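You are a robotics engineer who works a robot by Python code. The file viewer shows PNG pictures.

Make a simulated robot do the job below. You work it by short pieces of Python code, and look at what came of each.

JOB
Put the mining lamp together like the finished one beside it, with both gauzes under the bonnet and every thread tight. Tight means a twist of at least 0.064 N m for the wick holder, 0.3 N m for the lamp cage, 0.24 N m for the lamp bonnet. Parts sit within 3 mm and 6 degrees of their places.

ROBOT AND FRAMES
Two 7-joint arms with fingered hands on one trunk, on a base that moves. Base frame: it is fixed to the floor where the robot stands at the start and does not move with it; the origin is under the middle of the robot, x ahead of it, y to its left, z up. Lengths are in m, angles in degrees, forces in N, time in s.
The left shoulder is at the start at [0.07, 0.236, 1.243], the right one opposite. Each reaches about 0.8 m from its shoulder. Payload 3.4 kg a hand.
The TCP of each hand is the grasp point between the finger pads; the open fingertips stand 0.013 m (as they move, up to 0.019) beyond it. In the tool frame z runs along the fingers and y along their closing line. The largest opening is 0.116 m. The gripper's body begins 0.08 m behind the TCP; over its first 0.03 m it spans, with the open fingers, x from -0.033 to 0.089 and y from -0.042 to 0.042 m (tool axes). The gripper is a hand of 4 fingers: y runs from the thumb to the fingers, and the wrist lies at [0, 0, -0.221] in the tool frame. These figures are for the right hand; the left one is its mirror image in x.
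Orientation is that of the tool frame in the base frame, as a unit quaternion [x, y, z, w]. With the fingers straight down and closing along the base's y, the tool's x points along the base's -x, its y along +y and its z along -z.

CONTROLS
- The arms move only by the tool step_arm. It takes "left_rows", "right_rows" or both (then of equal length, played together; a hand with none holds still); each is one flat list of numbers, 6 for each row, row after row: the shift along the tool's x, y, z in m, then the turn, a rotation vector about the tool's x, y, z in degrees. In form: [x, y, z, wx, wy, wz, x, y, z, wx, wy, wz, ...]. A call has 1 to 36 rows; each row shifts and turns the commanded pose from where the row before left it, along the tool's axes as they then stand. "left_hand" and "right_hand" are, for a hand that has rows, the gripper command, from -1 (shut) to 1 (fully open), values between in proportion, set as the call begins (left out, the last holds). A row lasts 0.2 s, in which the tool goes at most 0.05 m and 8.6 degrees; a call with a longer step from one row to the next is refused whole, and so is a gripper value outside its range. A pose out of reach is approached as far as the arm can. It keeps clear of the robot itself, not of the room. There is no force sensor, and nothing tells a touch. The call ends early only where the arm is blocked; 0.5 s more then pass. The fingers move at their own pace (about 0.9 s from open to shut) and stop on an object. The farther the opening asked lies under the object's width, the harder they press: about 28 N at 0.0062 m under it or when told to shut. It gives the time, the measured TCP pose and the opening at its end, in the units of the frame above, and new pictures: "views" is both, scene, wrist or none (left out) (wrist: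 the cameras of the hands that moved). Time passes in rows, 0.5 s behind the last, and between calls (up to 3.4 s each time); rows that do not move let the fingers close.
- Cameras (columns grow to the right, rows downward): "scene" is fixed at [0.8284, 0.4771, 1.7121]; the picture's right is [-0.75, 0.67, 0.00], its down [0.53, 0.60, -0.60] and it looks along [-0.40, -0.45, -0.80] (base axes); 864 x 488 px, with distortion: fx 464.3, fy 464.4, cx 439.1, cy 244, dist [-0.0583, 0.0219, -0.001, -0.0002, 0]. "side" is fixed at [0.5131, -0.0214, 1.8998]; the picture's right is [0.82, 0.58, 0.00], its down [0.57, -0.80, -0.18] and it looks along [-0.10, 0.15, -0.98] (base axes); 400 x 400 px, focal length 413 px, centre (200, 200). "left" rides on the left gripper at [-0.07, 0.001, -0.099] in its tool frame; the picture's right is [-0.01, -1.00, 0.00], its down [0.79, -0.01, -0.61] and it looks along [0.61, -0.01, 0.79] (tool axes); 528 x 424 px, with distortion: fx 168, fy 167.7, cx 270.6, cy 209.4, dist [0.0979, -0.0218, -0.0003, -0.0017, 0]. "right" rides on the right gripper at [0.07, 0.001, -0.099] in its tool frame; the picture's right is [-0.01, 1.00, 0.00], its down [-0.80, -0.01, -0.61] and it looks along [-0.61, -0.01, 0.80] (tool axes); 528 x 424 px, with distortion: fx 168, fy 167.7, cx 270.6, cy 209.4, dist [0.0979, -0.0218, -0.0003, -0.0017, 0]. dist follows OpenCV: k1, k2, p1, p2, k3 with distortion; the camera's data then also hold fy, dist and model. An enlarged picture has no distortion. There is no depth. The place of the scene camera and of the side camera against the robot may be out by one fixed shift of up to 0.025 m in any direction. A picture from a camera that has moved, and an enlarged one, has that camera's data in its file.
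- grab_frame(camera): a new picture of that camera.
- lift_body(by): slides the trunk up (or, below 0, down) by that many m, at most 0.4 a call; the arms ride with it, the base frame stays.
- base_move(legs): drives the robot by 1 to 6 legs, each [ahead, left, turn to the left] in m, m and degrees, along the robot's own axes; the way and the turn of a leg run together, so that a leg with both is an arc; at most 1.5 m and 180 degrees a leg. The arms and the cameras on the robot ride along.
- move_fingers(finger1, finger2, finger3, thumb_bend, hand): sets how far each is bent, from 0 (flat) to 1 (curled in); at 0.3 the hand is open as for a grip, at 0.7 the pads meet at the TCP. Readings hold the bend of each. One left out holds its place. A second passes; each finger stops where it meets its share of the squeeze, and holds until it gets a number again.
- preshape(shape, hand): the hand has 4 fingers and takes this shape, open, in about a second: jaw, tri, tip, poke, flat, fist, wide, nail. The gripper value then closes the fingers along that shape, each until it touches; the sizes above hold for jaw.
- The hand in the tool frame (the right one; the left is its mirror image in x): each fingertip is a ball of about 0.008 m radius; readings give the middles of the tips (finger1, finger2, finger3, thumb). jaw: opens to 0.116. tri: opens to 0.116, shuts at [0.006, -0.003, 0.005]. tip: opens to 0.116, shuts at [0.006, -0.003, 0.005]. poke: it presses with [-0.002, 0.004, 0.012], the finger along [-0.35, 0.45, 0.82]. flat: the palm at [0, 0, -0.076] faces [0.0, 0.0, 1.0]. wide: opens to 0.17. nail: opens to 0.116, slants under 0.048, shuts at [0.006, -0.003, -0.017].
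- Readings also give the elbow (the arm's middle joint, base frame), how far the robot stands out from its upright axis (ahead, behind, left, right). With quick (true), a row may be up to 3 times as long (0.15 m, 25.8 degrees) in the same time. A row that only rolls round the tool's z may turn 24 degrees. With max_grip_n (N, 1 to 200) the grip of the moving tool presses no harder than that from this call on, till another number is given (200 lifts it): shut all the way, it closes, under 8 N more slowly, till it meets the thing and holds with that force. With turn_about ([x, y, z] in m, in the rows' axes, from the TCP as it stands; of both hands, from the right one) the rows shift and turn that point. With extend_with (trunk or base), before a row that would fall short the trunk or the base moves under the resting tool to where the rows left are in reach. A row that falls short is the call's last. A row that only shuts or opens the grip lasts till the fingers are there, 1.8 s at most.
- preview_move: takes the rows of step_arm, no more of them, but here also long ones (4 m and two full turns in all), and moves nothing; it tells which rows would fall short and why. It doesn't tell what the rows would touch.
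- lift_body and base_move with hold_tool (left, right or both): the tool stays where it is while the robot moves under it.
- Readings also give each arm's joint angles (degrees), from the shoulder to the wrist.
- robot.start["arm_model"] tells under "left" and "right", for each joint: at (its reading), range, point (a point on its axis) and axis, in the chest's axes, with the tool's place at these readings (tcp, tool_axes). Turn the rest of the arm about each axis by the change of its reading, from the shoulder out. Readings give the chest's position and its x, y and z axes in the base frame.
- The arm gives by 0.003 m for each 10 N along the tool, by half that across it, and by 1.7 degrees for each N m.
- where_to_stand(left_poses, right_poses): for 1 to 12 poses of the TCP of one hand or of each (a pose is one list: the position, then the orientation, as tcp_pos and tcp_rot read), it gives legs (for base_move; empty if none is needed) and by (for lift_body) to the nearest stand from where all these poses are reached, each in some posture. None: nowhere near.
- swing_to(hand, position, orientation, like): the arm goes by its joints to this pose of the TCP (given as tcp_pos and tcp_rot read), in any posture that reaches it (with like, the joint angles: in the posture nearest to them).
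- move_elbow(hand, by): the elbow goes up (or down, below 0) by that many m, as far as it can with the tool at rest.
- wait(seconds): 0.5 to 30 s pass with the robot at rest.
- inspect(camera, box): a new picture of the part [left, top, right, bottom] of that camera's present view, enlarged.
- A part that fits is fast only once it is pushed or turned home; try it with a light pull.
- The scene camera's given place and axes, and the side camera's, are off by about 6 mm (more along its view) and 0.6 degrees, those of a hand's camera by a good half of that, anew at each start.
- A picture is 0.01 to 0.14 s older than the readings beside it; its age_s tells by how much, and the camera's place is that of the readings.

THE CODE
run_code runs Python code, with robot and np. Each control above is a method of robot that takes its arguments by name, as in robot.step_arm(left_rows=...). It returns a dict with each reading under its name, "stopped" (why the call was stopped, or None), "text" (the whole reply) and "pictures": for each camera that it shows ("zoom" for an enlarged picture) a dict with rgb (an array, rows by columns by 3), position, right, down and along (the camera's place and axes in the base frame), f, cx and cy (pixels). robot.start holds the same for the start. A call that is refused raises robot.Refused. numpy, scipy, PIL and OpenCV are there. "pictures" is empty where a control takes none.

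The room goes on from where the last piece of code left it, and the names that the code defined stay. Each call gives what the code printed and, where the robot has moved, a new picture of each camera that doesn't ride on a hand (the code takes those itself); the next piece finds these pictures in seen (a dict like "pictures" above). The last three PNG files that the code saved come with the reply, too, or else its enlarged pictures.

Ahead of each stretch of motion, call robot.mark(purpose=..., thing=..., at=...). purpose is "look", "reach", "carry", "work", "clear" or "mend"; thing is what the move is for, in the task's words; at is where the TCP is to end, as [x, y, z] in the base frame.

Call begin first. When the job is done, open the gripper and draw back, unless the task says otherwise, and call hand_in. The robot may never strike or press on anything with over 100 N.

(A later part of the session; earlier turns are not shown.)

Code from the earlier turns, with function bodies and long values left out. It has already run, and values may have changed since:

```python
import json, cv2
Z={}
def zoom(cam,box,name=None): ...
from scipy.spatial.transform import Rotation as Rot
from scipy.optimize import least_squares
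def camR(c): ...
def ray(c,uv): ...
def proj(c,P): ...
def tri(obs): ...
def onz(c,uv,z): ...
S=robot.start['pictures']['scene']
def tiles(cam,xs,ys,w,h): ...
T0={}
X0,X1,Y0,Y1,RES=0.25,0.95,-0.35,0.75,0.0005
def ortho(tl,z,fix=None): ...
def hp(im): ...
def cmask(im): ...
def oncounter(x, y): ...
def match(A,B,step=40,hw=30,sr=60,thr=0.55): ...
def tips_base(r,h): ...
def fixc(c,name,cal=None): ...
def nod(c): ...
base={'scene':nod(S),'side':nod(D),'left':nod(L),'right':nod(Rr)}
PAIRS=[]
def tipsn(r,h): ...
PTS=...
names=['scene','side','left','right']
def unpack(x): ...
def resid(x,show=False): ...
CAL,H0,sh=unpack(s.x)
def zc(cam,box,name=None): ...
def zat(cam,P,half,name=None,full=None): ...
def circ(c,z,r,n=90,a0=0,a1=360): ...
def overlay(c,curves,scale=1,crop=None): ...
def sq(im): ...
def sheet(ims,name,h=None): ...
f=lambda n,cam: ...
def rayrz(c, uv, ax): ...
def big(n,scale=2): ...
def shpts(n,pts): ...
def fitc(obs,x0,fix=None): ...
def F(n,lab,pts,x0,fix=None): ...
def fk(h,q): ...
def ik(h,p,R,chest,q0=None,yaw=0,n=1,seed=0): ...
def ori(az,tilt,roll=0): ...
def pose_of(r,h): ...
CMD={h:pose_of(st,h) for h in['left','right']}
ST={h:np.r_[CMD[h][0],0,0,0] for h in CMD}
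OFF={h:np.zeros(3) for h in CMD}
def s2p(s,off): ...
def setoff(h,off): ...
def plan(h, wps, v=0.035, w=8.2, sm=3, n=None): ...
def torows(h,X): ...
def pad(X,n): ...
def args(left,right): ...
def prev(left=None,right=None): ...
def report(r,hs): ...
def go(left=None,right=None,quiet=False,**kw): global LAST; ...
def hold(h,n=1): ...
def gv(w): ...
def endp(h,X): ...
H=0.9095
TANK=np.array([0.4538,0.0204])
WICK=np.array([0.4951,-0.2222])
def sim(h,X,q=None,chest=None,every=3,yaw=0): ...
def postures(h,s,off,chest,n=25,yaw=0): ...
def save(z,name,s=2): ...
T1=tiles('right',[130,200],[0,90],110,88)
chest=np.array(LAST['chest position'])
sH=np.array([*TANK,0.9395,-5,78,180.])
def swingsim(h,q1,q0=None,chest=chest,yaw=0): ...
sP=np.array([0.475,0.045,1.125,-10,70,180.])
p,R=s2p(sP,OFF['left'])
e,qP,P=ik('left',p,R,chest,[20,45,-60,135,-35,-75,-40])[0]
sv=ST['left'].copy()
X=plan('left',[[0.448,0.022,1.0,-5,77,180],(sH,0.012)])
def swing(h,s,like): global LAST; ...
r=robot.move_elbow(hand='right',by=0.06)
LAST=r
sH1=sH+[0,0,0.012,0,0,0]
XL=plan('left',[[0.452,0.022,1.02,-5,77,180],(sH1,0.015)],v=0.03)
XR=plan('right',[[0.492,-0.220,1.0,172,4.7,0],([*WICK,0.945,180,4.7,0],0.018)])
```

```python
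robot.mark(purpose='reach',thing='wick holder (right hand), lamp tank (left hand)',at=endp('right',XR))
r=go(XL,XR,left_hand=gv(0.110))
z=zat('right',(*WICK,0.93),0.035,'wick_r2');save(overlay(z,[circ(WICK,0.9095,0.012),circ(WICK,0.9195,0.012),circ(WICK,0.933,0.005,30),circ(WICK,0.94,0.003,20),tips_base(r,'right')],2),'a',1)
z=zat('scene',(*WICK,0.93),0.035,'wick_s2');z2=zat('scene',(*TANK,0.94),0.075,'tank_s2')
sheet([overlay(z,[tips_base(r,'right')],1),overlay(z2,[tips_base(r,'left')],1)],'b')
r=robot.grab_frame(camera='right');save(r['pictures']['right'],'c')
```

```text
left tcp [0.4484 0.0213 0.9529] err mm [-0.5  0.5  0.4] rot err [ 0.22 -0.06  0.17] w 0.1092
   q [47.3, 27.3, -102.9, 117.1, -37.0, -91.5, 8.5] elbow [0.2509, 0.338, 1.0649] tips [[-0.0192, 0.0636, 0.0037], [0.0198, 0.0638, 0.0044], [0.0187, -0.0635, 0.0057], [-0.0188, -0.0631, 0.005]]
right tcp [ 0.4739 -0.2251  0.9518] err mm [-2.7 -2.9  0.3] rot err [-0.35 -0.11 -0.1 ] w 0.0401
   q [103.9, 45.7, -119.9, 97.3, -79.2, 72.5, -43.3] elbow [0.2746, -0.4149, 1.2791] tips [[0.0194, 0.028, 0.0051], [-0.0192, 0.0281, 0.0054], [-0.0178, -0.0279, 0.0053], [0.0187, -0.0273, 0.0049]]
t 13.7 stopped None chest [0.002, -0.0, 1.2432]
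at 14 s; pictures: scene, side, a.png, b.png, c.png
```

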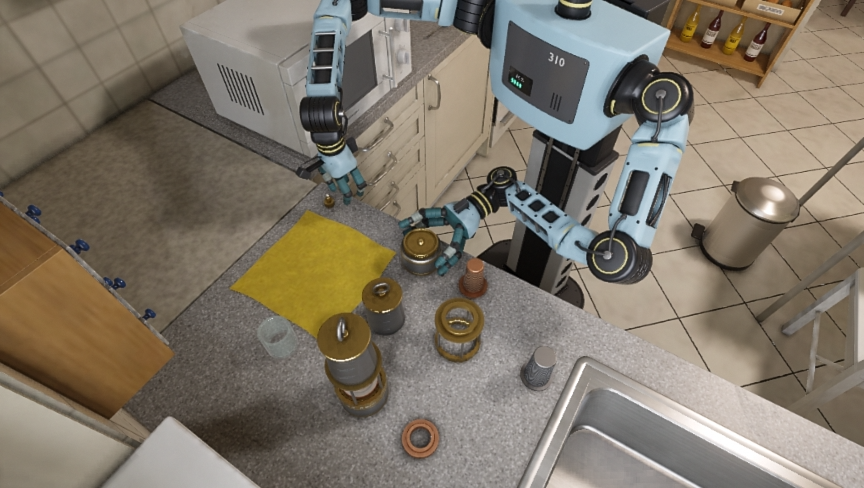

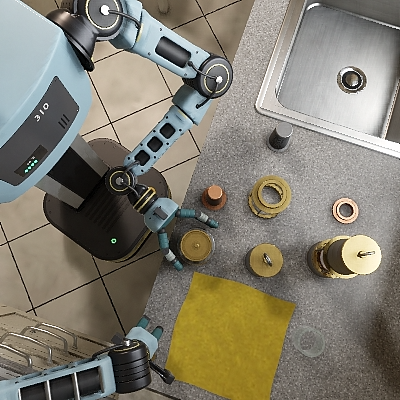

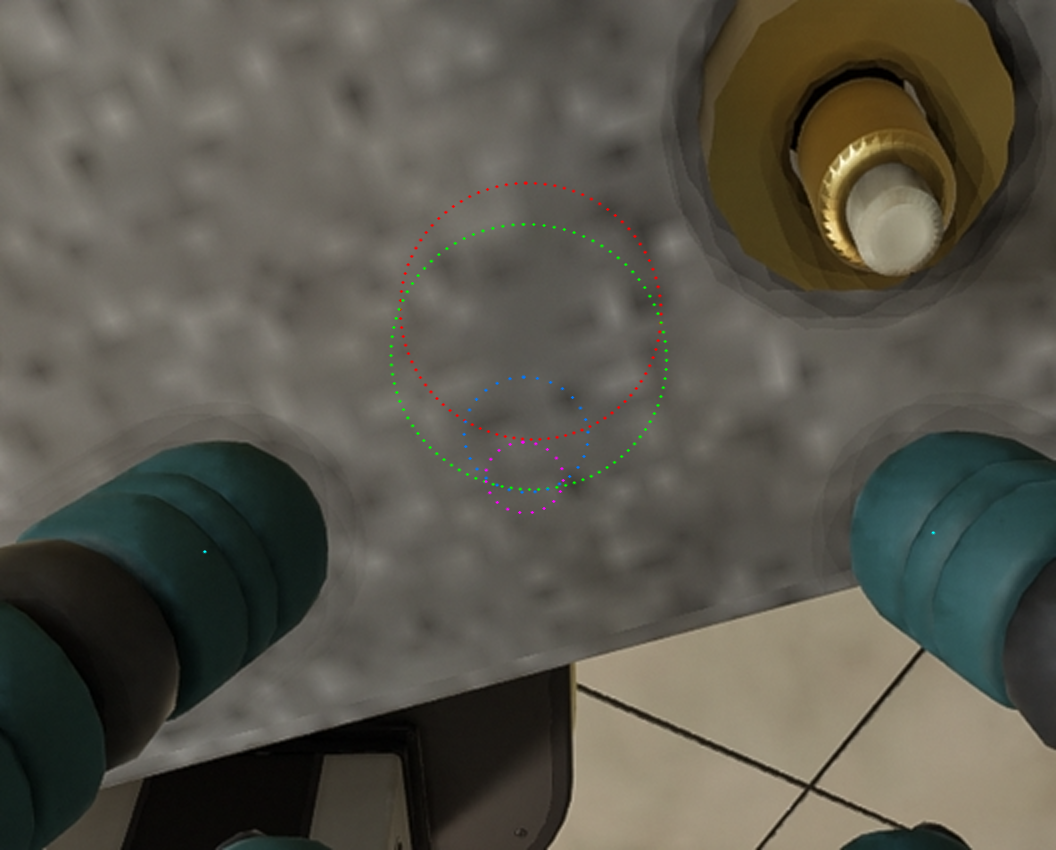

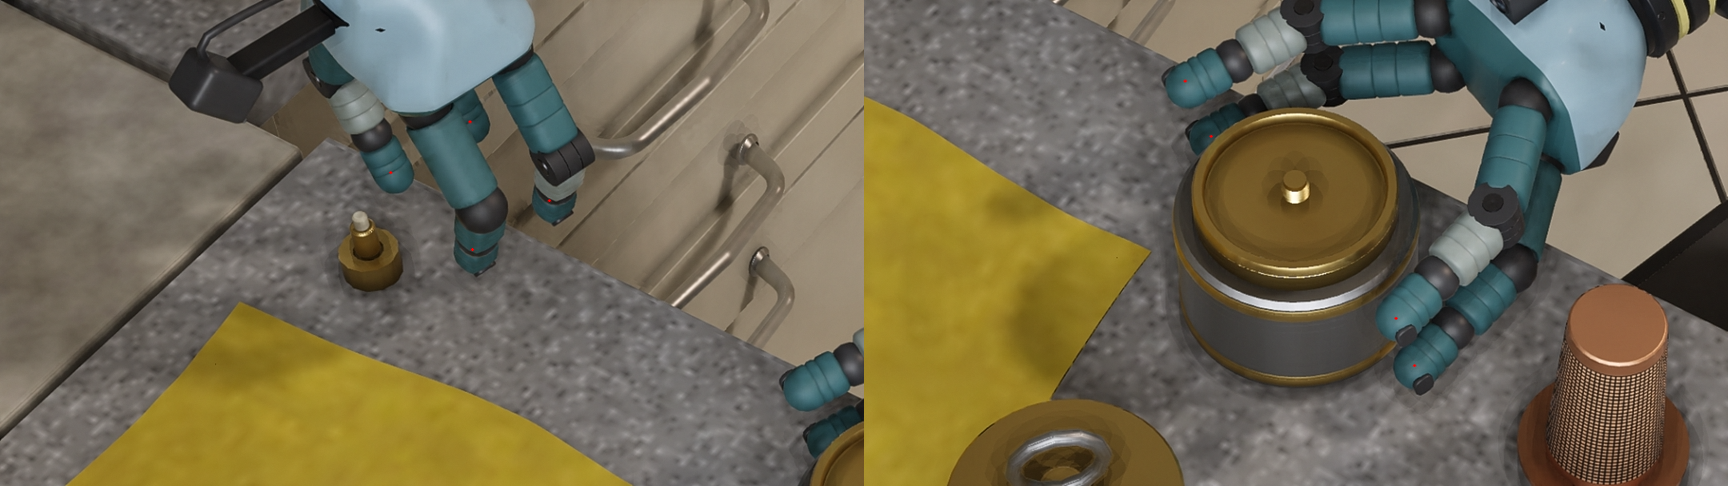

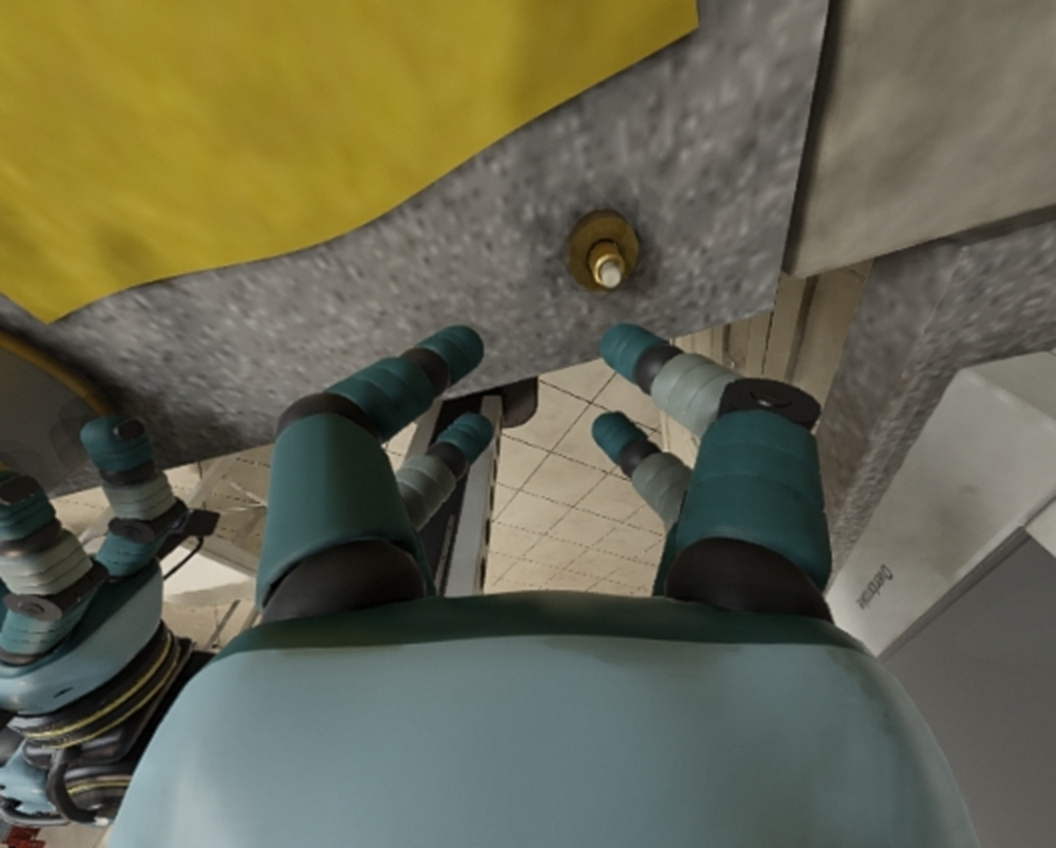

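```python
a=zat('right',(0.513,-0.25,0.92),0.025,'w3r');b=zat('scene',(0.513,-0.25,0.92),0.025,'w3s');c=zat('side',(0.513,-0.25,0.92),0.025,'w3d')
save(a,'a');save(b,'b')
s=robot.grab_frame(camera='scene')['pictures']['scene']['rgb'].astype(int)
d=np.abs(s-S['rgb'].astype(int)).max(2);save(np.repeat(np.clip(d*3,0,255).astype(np.uint8)[...,None],3,2),'c',1.5)
```

```text
at 14 s; pictures: a.png, b.png, c.png
```

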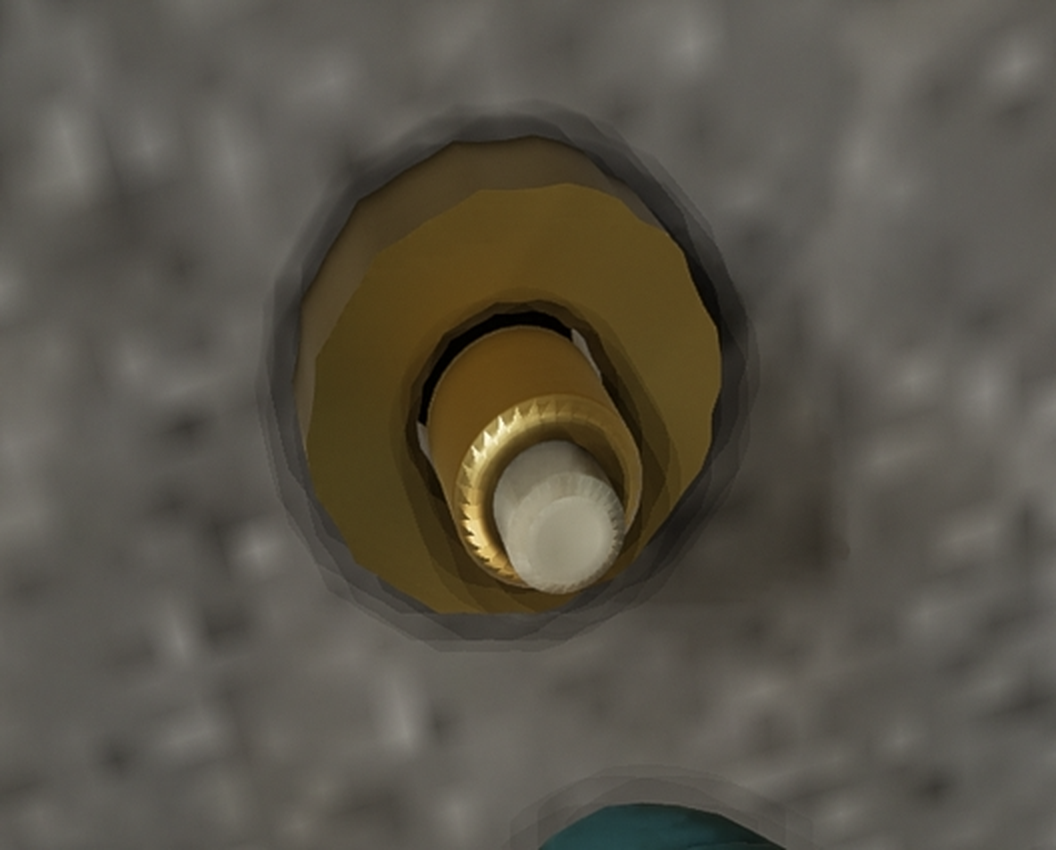

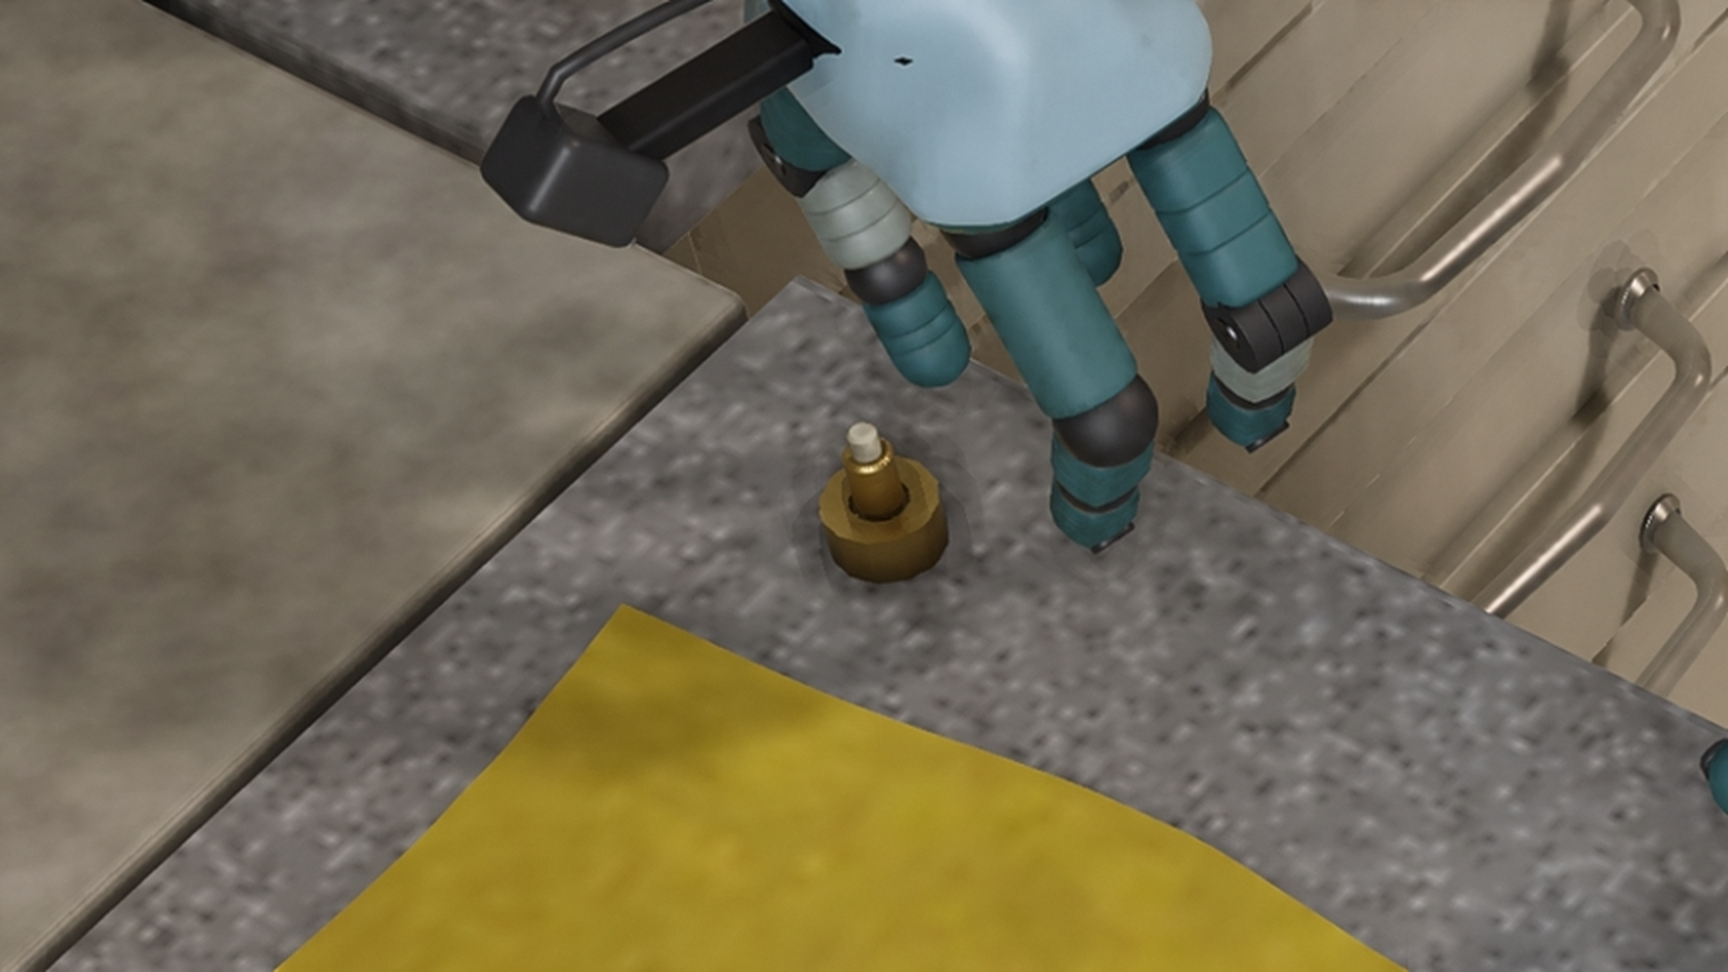

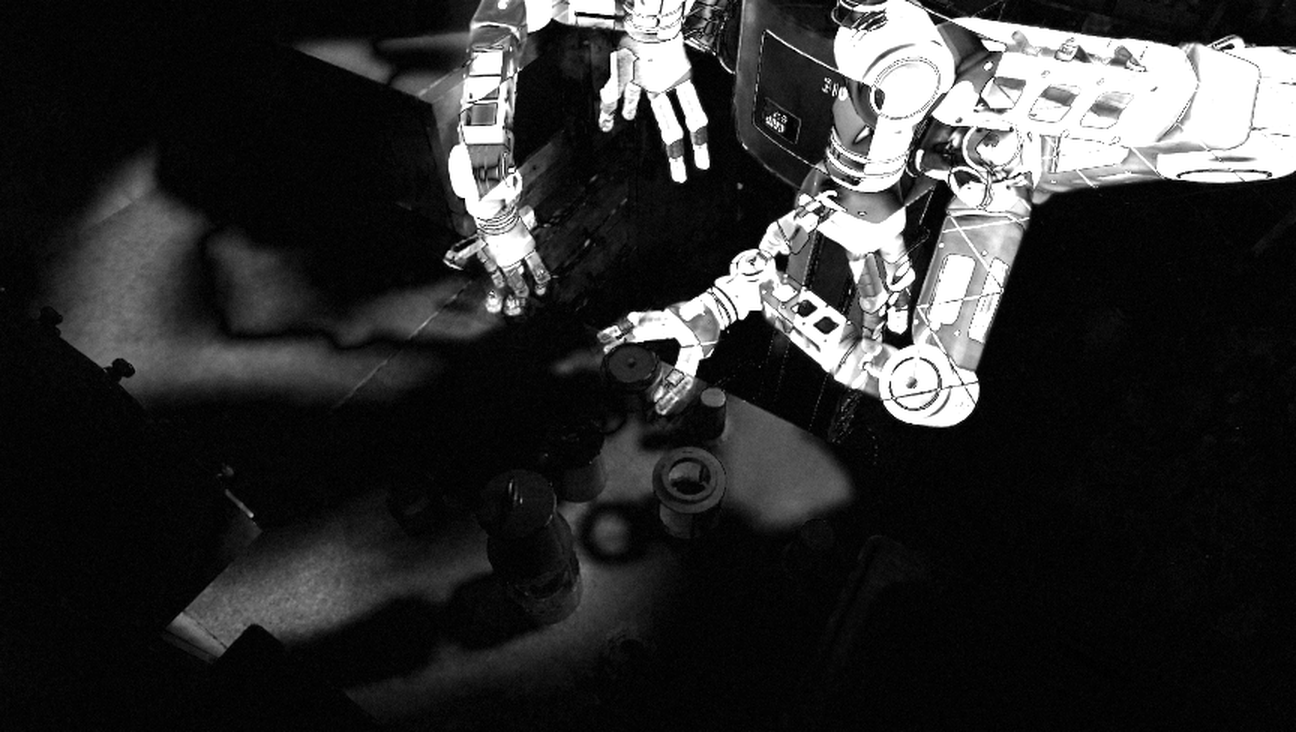

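```python
def o2(c,pts,s=2): return [(c,((u+.5)/s-.5,(v+.5)/s-.5)) for u,v in pts]
a,b=Z['w3r'],Z['w3s']
top=o2(a,[(565,183),(688,255),(721,340),(712,450),(440,613),(357,563),(306,460),(318,352),(375,255),(478,190)])+o2(b,[(819,513),(940,495),(885,548),(915,461)])
print(fitc(top,[.513,-.25,.92,.012]))
bot=o2(a,[(535,136),(455,141),(358,200),(303,300),(295,385)])+o2(b,[(885,581),(948,535),(840,570)])
print(fitc(bot,[.513,-.25,.91,.0122],fix=[3]))
print(tri(o2(a,[(573,542)])+o2(b,[(861,434)])))
# speckle registration of a hand view against the fixed side/scene mosaics
OREF=ortho(T0['side'],H,fix=lambda c:fixc(c,'side'))
def reg(tl,cam,step=30,sr=16):
    Oh=ortho(tl,H,fix=lambda c:fixc(c,cam));m=match(OREF,Oh,step=step,hw=20,sr=sr,thr=0.7)
    return m,Oh
T2=tiles('right',[100,200,300],[0,80],110,88)
for T in (T1,T2):
    m,Oh=reg(T,'right');print(len(m));print(np.c_[m[:,:2],(m[:,2:4]-m[:,:2])*1e3,m[:,4]].round(3))
print(robot.grab_frame(camera='right')['text'])
```

```text
(array([ 0.5117, -0.2499,  0.9159,  0.0125]), 0.44)
(array([ 0.5125, -0.2494,  0.9067,  0.0122]), 0.24)
(array([ 0.5114, -0.2504,  0.9354]), array([0.0002, 0.0002]))
6
[[ 0.493 -0.122 -0.912 -0.931  0.973]
 [ 0.493 -0.107 -0.915 -0.889  0.947]
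 [ 0.508 -0.167 -0.907 -0.89   0.922]
 [ 0.523 -0.227 -0.918 -0.955  0.962]
 [ 0.523 -0.212 -0.843 -0.968  0.953]
 [ 0.538 -0.242 -0.831 -0.932  0.946]]
6
[[ 0.493 -0.122  0.537 -2.754  0.95 ]
 [ 0.508 -0.167  0.463 -2.549  0.901]
 [ 0.523 -0.227  0.155 -2.239  0.827]
 [ 0.523 -0.212  0.273 -2.445  0.911]
 [ 0.538 -0.257  0.321 -2.044  0.866]
 [ 0.538 -0.242  0.263 -2.194  0.843]]
taken
at 14 s; pictures: 118_zoom.png, 119_zoom.png, 120_zoom.png
```

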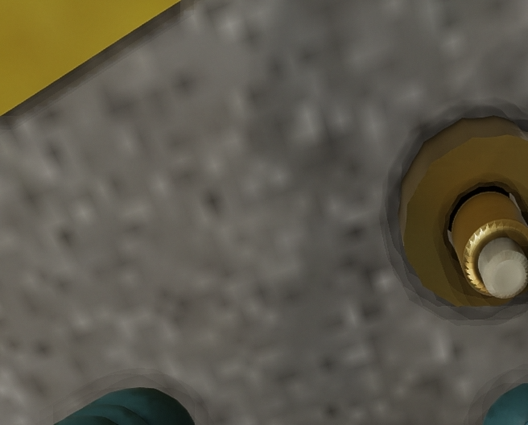

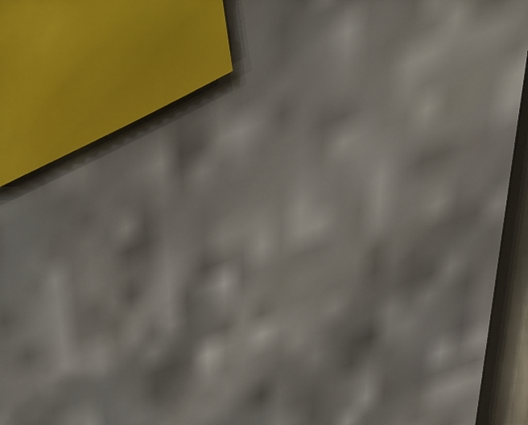

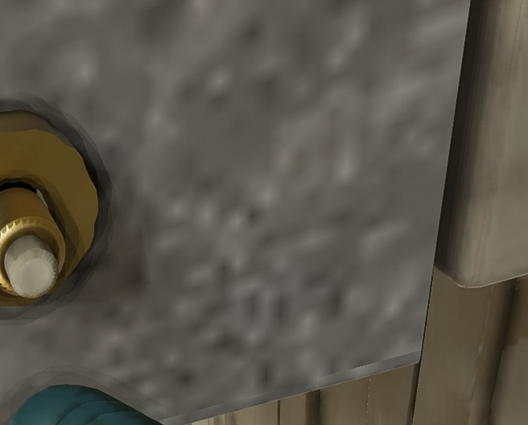

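```python
def oncounter(x,y,m=0.008):
    u=0.955*x+0.296*y;v=-0.296*x+0.955*y
    return u>0.373+m and -0.455+m<v<0.262-m
O2={'side':OREF,'scene':ortho(T0['scene'],H,fix=lambda c:fixc(c,'scene'))}
def match2(A,B,step=14,hw=14,sr=14,thr=0.75):
    a=hp(A);b=hp(B);ma=cmask(A);mb=B.max(2)>0;out=[]
    for i in range(hw+sr,A.shape[0]-hw-sr,step):
        for j in range(hw+sr,A.shape[1]-hw-sr,step):
            if not mb[i,j] or not oncounter(X0+i*RES,Y0+j*RES):continue
            if ma[i-hw-4:i+hw+4,j-hw-4:j+hw+4].mean()<0.99:continue
            t=a[i-hw:i+hw+1,j-hw:j+hw+1]
            if t.std()<0.01 or np.abs(t).max()>0.35:continue
            r=cv2.matchTemplate(b[i-hw-sr:i+hw+sr+1,j-hw-sr:j+hw+sr+1],t,cv2.TM_CCOEFF_NORMED)
            _,mx,_,(u,v)=cv2.minMaxLoc(r)
            if mx<thr or u in(0,2*sr) or v in (0,2*sr):continue
            du=0.5*(r[v,u-1]-r[v,u+1])/(r[v,u-1]-2*r[v,u]+r[v,u+1]);dv=0.5*(r[v-1,u]-r[v+1,u])/(r[v-1,u]-2*r[v,u]+r[v+1,u])
            out.append([X0+i*RES,Y0+j*RES,X0+(i+v+dv-sr)*RES,Y0+(j+u+du-sr)*RES,mx])
    return np.array(out).reshape(-1,5)
def corr(c,v):
    d=dict(c);d['position']=np.array(c['position'])+v[:3]
    d['right'],d['down'],d['along']=camR(c)@Rot.from_rotvec(v[3:6]).as_matrix().T
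    return d
def pnp(tl,cam,show=True,step=14):
    Oh=ortho(tl,H,fix=lambda c:fixc(c,cam));m=np.vstack([match2(O2[k],Oh,step=step) for k in O2])
    c=nod(fixc(tl[0],cam));uv=proj(c,np.c_[m[:,2:4],np.full(len(m),H)])
    def rs(v): return np.r_[((onz(corr(c,v),uv,H)[:,:2]-m[:,:2])/0.0001).ravel(),v[:3]/0.003,v[3:]/0.005]
    s=least_squares(rs,np.zeros(6),loss='soft_l1',x_scale=1e-3)
    if show:print(len(m),'dp mm',(s.x[:3]*1e3).round(2),'dr deg',np.degrees(s.x[3:]).round(2),'med res',np.median(np.abs(s.fun[:-6])).round(2)*0.1,'sd',(np.sqrt(np.diag(np.linalg.inv(s.jac.T@s.jac)))*1e3).round(2),
        'in cam: ',(camR(c)@s.x[:3]*1e3).round(2),np.degrees(camR(c)@s.x[3:]).round(2))
    return s.x
v0=pnp(T0['right'],'right',step=30);v1=pnp(T1,'right');v2=pnp(T2,'right')
```

```text
880 dp mm [0.15 0.18 0.3 ] dr deg [-0.01  0.01  0.  ] med res 0.09100000000000001 sd [0.02 0.03 0.02 0.04 0.03 0.03] in cam:  [ 0.18  0.3  -0.14] [ 0.01 -0.01 -0.01]
407 dp mm [ 2.26  1.2  -0.05] dr deg [-0.01  0.23 -0.01] med res 0.133 sd [0.57 0.31 0.15 1.03 1.84 0.17] in cam:  [-2.53  0.26  0.28] [-0.07  0.16  0.15]
214 dp mm [0.9  2.76 0.34] dr deg [-0.06  0.39  0.12] med res 0.17500000000000002 sd [0.3  0.12 0.12 0.67 2.19 0.25] in cam:  [-2.77 -0.4  -0.85] [-0.39  0.13 -0.05]
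at 14 s; pictures: none, as the robot has not moved
```

```python
def ball(c,P,r=0.008,n=60):
    d=P-c['position'];L=np.linalg.norm(d);d=d/L;a=np.cross(d,[0.3,0.5,0.8]);a/=np.linalg.norm(a);b=np.cross(d,a)
    t=np.linspace(0,2*np.pi,n);rr=r*np.sqrt(1-(r/L)**2)
    return P-d*r*r/L+rr*(np.outer(np.cos(t),a)+np.outer(np.sin(t),b))
def tipsw(r,h,w):
    n=np.array([[0.019,1,0.005],[-0.019,1,0.005],[-0.019,-1,0.005],[0.019,-1,0.005]])*[1 if h=='right' else -1,w/2+0.008,1]
    p,R=pose_of(r,h);return p+n@R.T
R2=LAST
zr=zoom('right',[200,140,345,245]);Z['tipR']=zr
c=fixc(zr,'right');save(overlay(c,[ball(c,P) for P in tipsw(R2,'right',0.04)],3),'a',1)
zl1=zoom('left',[135,140,225,240]);zl2=zoom('left',[305,140,395,240]);Z['tipL1']=zl1;Z['tipL2']=zl2
sheet([overlay(fixc(z,'left'),[ball(fixc(z,'left'),P) for P in tipsw(R2,'left',0.11)],2) for z in (zl1,zl2)],'b')
save(robot.grab_frame(camera='left')['pictures']['left'],'c')
```

```text
at 14 s; pictures: a.png, c.png
```

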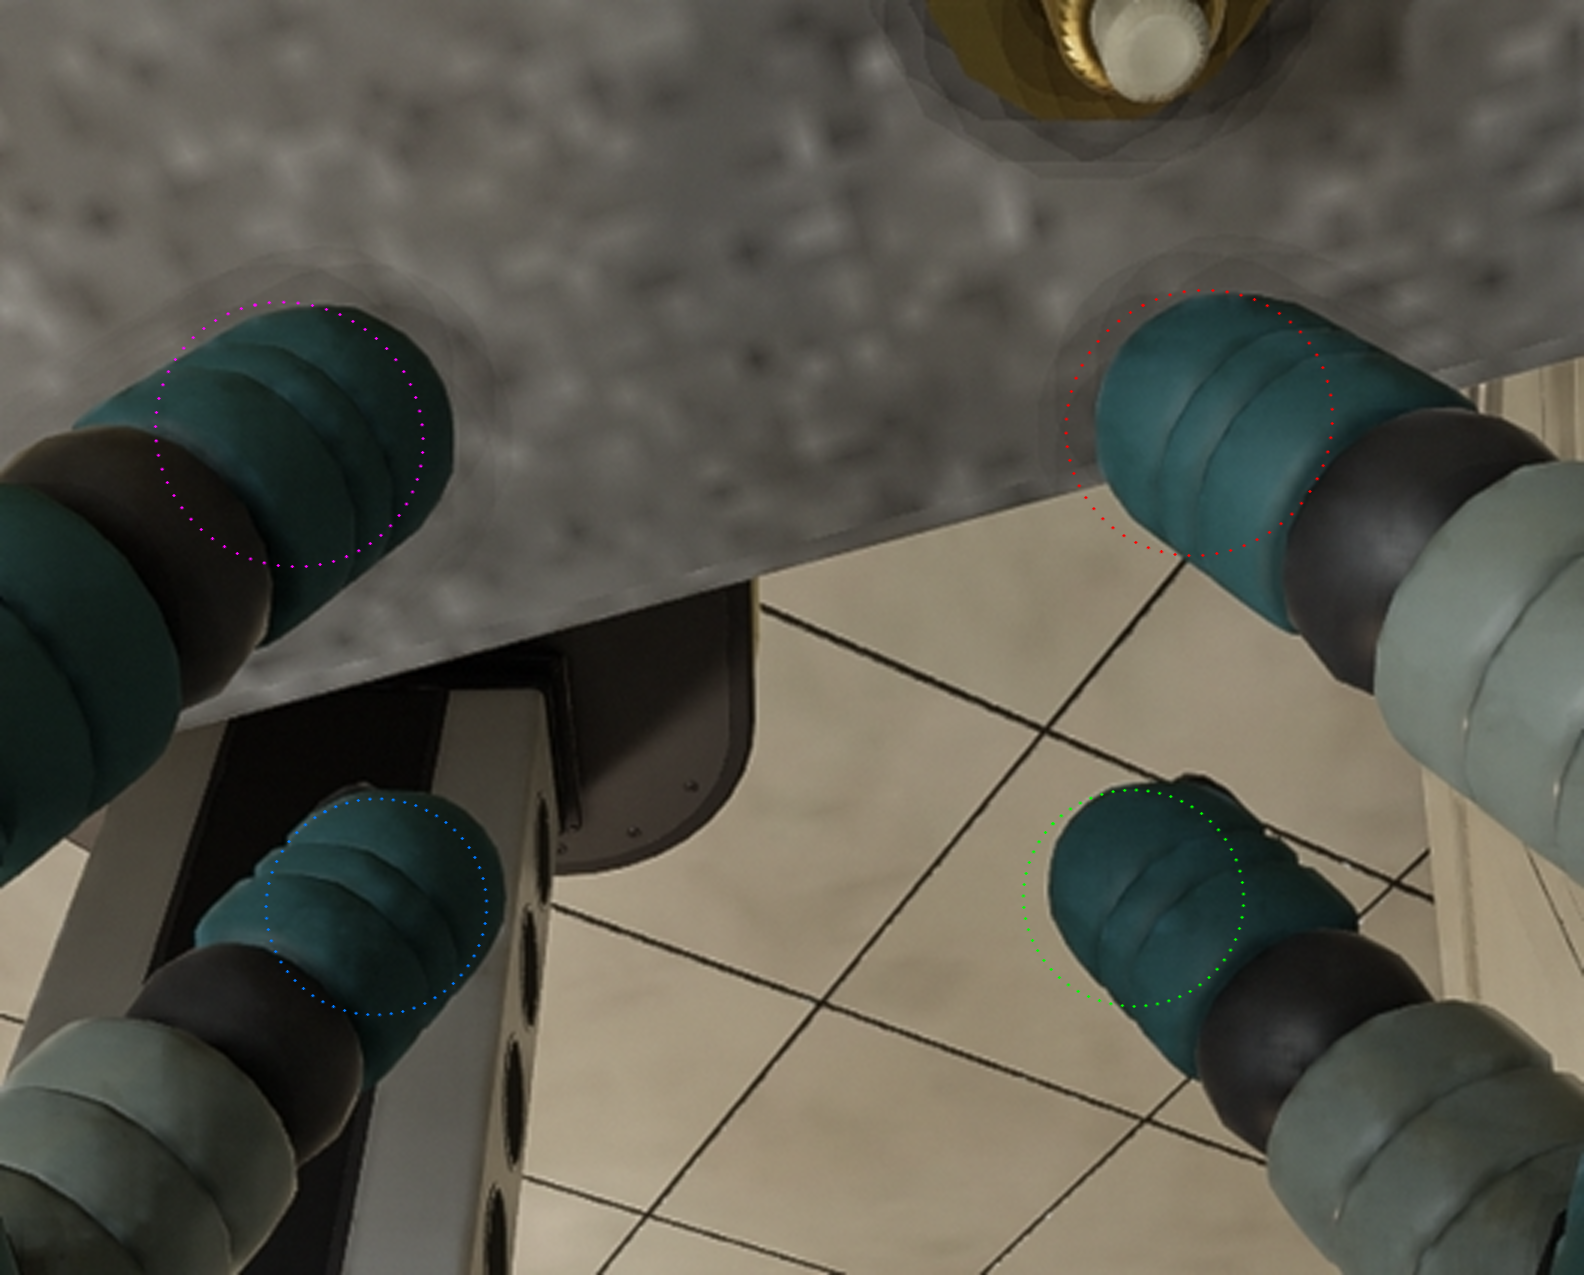

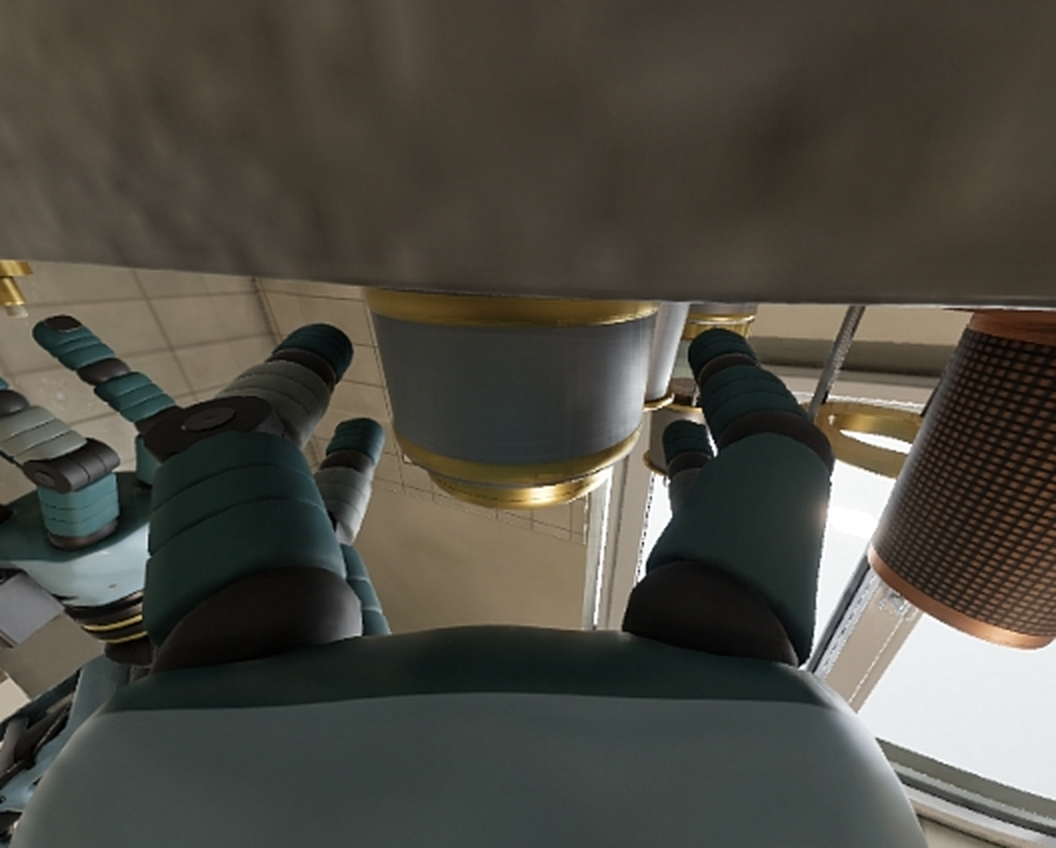

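```python
z=zc('left',[385,150,490,250],'cage_l');save(dict(z,rgb=np.ascontiguousarray(z['rgb'][::-1,::-1])),'a')
z=zc('left',[305,150,390,245],'fin_l');save(dict(z,rgb=np.ascontiguousarray((255*(z['rgb'][::-1,::-1]/255.)**0.7).astype(np.uint8))),'c')
sheet([overlay(fixc(z,'left'),[ball(fixc(z,'left'),P) for P in tipsw(R2,'left',0.11)],2) for z in (zl1,zl2)],'bb')
```

```text
at 14 s; pictures: a.png, c.png
```

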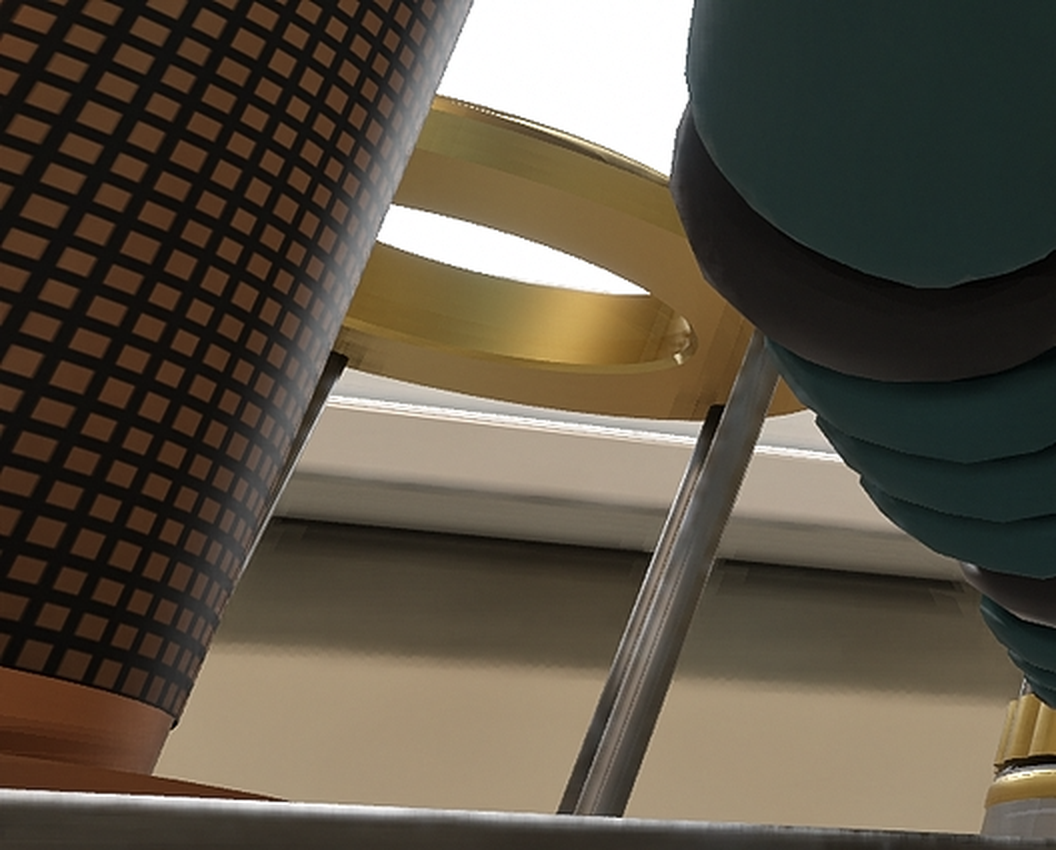

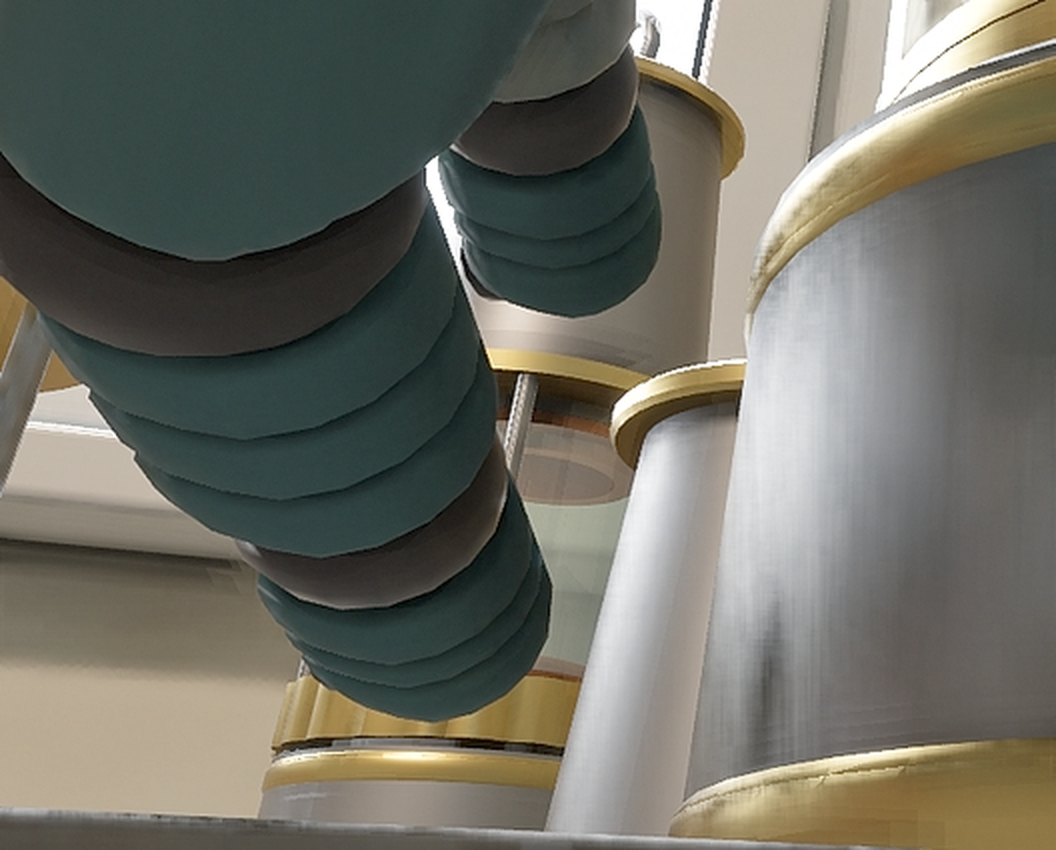

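View /workdir/runs/start0/bb.png

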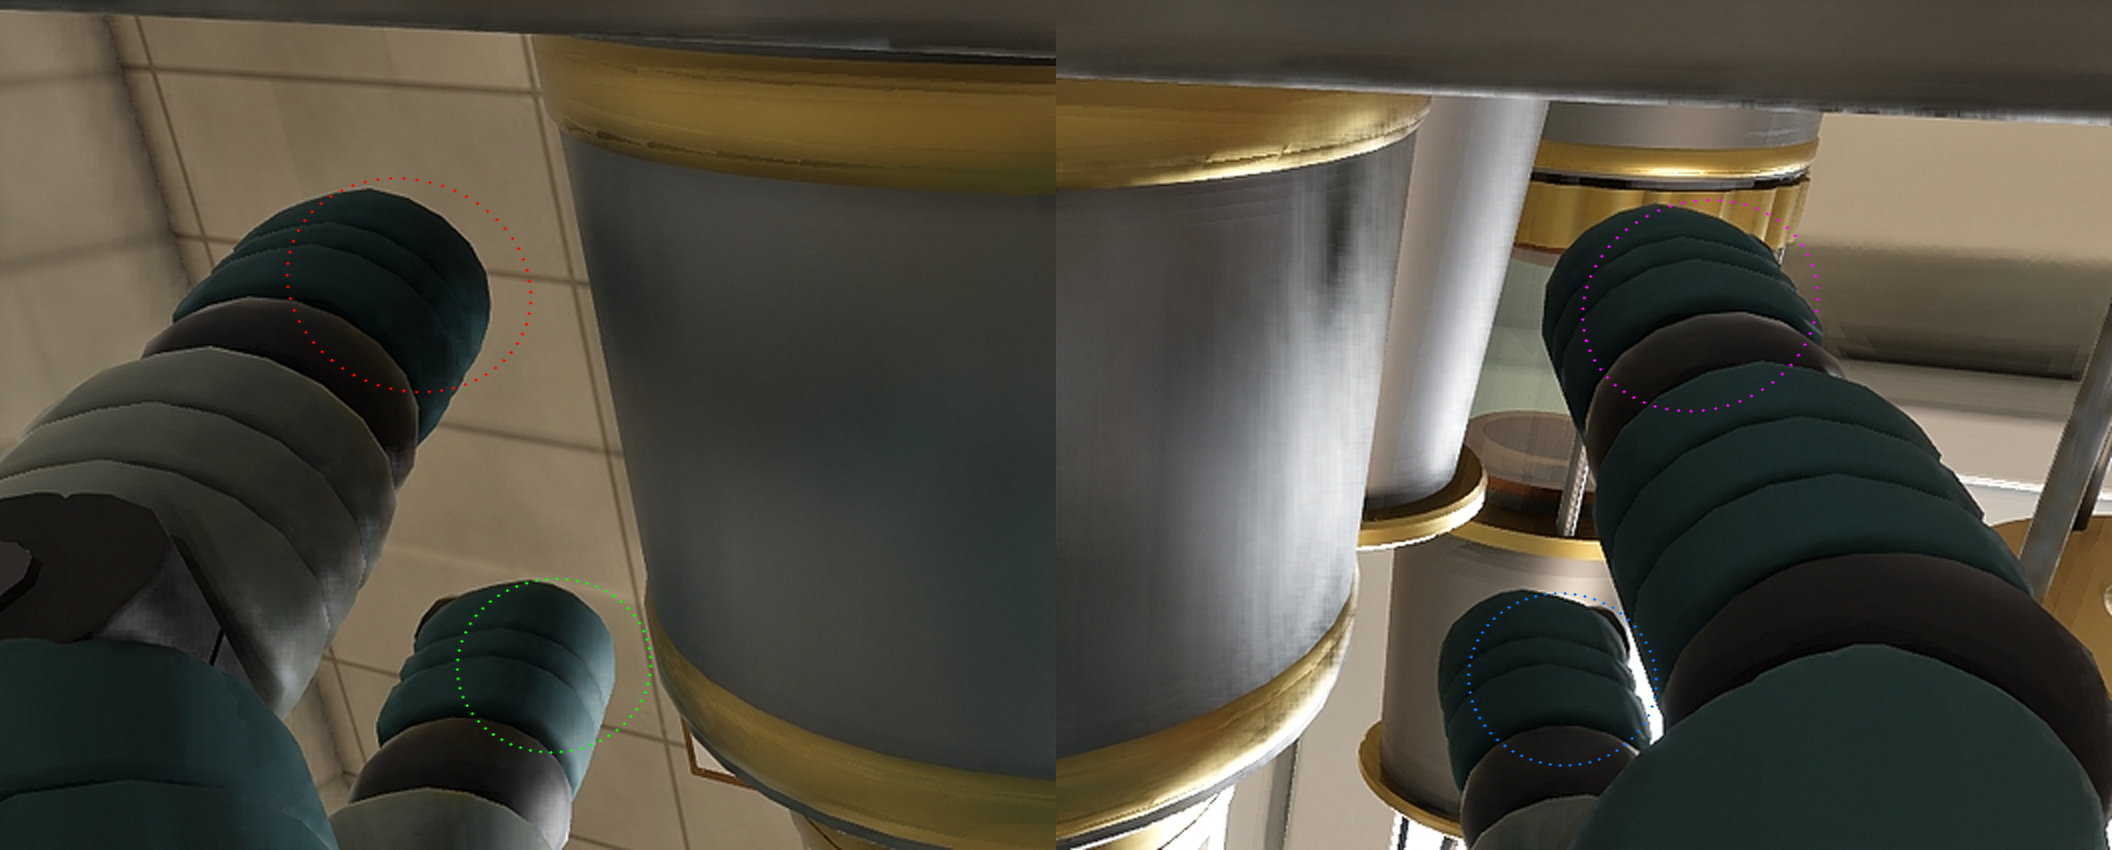

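```python
def viewpairs(tl,cam,step=14,maxn=120):
    Oh=ortho(tl,H,fix=lambda c:fixc(c,cam));out=[]
    for k in O2:
        m=match2(O2[k],Oh,step=step)
        if len(m)<5:continue
        d=m[:,2:4]-m[:,:2];m=m[np.linalg.norm(d-np.median(d,0),axis=1)<0.002]
        m=m[np.random.default_rng(0).permutation(len(m))[:maxn]]
        ch=nod(tl[0]);
        out.append((k,proj(fixc(base[k],k),np.c_[m[:,:2],np.full(len(m),H)]),ch,proj(fixc(ch,cam),np.c_[m[:,2:4],np.full(len(m),H)])))
    return (cam,out)
VIEWS=[viewpairs(T0['right'],'right',30),viewpairs(T0['left'],'left',30),viewpairs(T1,'right'),viewpairs(T2,'right')]
def tipobs(z,cam,P,dpx,s):
    return (cam,nod(z),P,proj(fixc(z,cam),P)+np.array(dpx)/s)
tR=tipsw(R2,'right',0.04);tL=tipsw(R2,'left',0.11)
TIPS=[tipobs(zr,'right',tR,[(31,2),(26,-5),(17,-7),(30,3.5)],3),tipobs(zl1,'left',tL[:2],[(-41,10),(-37,2)],2),tipobs(zl2,'left',tL[2:],[(-29,-4),(-39,5)],2)]
FIXP=[p for p in PAIRS if p[0]=='side' and p[3]=='scene']
def resid2(x,show=False):
    cal,h,sh=unpack(x);r=[]
    for a,ca,ua,b,cb,ub in FIXP:
        e=(onz(fixc(ca,a,cal),ua,h)-onz(fixc(cb,b,cal),ub,h))[:,:2];r.append(e.ravel()/0.0002)
    for i,(cam,lst) in enumerate(VIEWS):
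        v=x[28+6*i:34+6*i];r+=[v[:3]/0.0005,v[3:]/np.radians(0.08)]
        for k,ua,ch,ub in lst:
            e=(onz(fixc(base[k],k,cal),ua,h)-onz(corr(fixc(ch,cam,cal),v),ub,h))[:,:2];r.append(e.ravel()/0.0003)
        if show:print(cam,(v[:3]*1e3).round(2),np.degrees(v[3:]).round(2),np.median(np.abs(e))*1e3)
    for (n,c,P,uv),sg in [(p,0.0015) for p in PTS if p[0] in('scene','side')]+[(p,0.0003) for p in TIPS]:
        cc=fixc(c,n,cal);dist=(P-cc['position'])@cc['along']
        e=(proj(cc,P)-uv)*dist[:,None]/c['f']
        if show:print(n,(e*1e3).round(1).tolist())
        r.append(e.ravel()/sg)
    for n in names:
        v=cal[n]
        if n in('scene','side'): r+= [(v[:3]@camR(base[n])-sh)/0.005,v[3:]/np.radians(0.5)]
        else: r+=[v[:3]/0.003,v[3:]/np.radians(0.3)]
    r.append(sh/0.015)
    return np.concatenate(r)
def runBA():
    x0=np.r_[np.concatenate([CAL[n] for n in names]),H,sh,np.zeros(6*len(VIEWS))]
    s=least_squares(resid2,x0,loss='soft_l1',x_scale=0.001);resid2(s.x,True)
    c,h,_=unpack(s.x);print(c,h);print((np.sqrt(np.diag(np.linalg.inv(s.jac.T@s.jac)))*1e3)[:25].round(2));return c,h
CALn,Hn=runBA()
def remap(P,cal):
    return tri([(fixc(base[k],k,cal),proj(fixc(base[k],k),P)[0]) for k in('scene','side')])[0]
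for P in [[*TANK,0.97],[0.698,0.3036,0.92],[0.7831,-0.0053,0.96],[.512,-.25,.92]]:print(P,(remap(P,CALn)-P)*1e3)
```

```text
right [ 0.19  1.02 -0.06] [-0.02  0.03 -0.02] 0.0687540023303207
left [-0.2   1.23  0.18] [ 0.06 -0.   -0.  ] 0.05540338068507622
right [-0.17 -0.27 -0.31] [-0.02  0.09 -0.03] 0.035343697491307946
right [-0.1   0.13  0.59] [-0.    0.04  0.09] 0.06282134921545279
side [[-1.0, -0.4], [0.3, -0.2], [1.3, -1.6], [0.6, -1.8]]
scene [[0.5, -0.6], [-0.2, -0.2], [-0.8, -0.4], [0.2, -1.4]]
scene [[0.4, 0.5], [0.9, 0.1], [1.3, 0.8]]
side [[0.9, -3.4], [0.9, -2.0]]
right [[-0.2, -0.3], [-0.2, 0.2], [0.4, 0.4], [-0.2, -0.4]]
left [[0.0, -0.5], [0.3, 0.1]]
left [[-0.2, 0.6], [0.1, -0.2]]
{'scene': array([ 0.0066, -0.0196, -0.0072, -0.0034, -0.0052,  0.0041]), 'side': array([-0.0148, -0.0024, -0.0127, -0.0021,  0.0018,  0.0047]), 'left': array([ 0.0079,  0.0008,  0.0015, -0.002 ,  0.0004,  0.0003]), 'right': array([-0.0011,  0.0023, -0.0022,  0.0018, -0.0034, -0.0051])} 0.9096446865677481
[0.97 0.51 1.26 0.13 0.85 1.11 0.49 0.44 1.06 0.24 0.44 1.36 0.33 0.31 0.32 1.65 1.82 1.66 0.26 0.27 0.44 1.16 1.34 1.46 0.65]
[np.float64(0.4538), np.float64(0.0204), 0.97] [ 0.0503 -1.0028  0.3064]
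[0.698, 0.3036, 0.92] [-0.0918 -1.5429  0.4983]
[0.7831, -0.0053, 0.96] [-0.4781 -1.2005  0.3069]
[0.512, -0.25, 0.92] [-0.1745 -0.4203  0.7798]
at 14 s; pictures: none, as the robot has not moved
```

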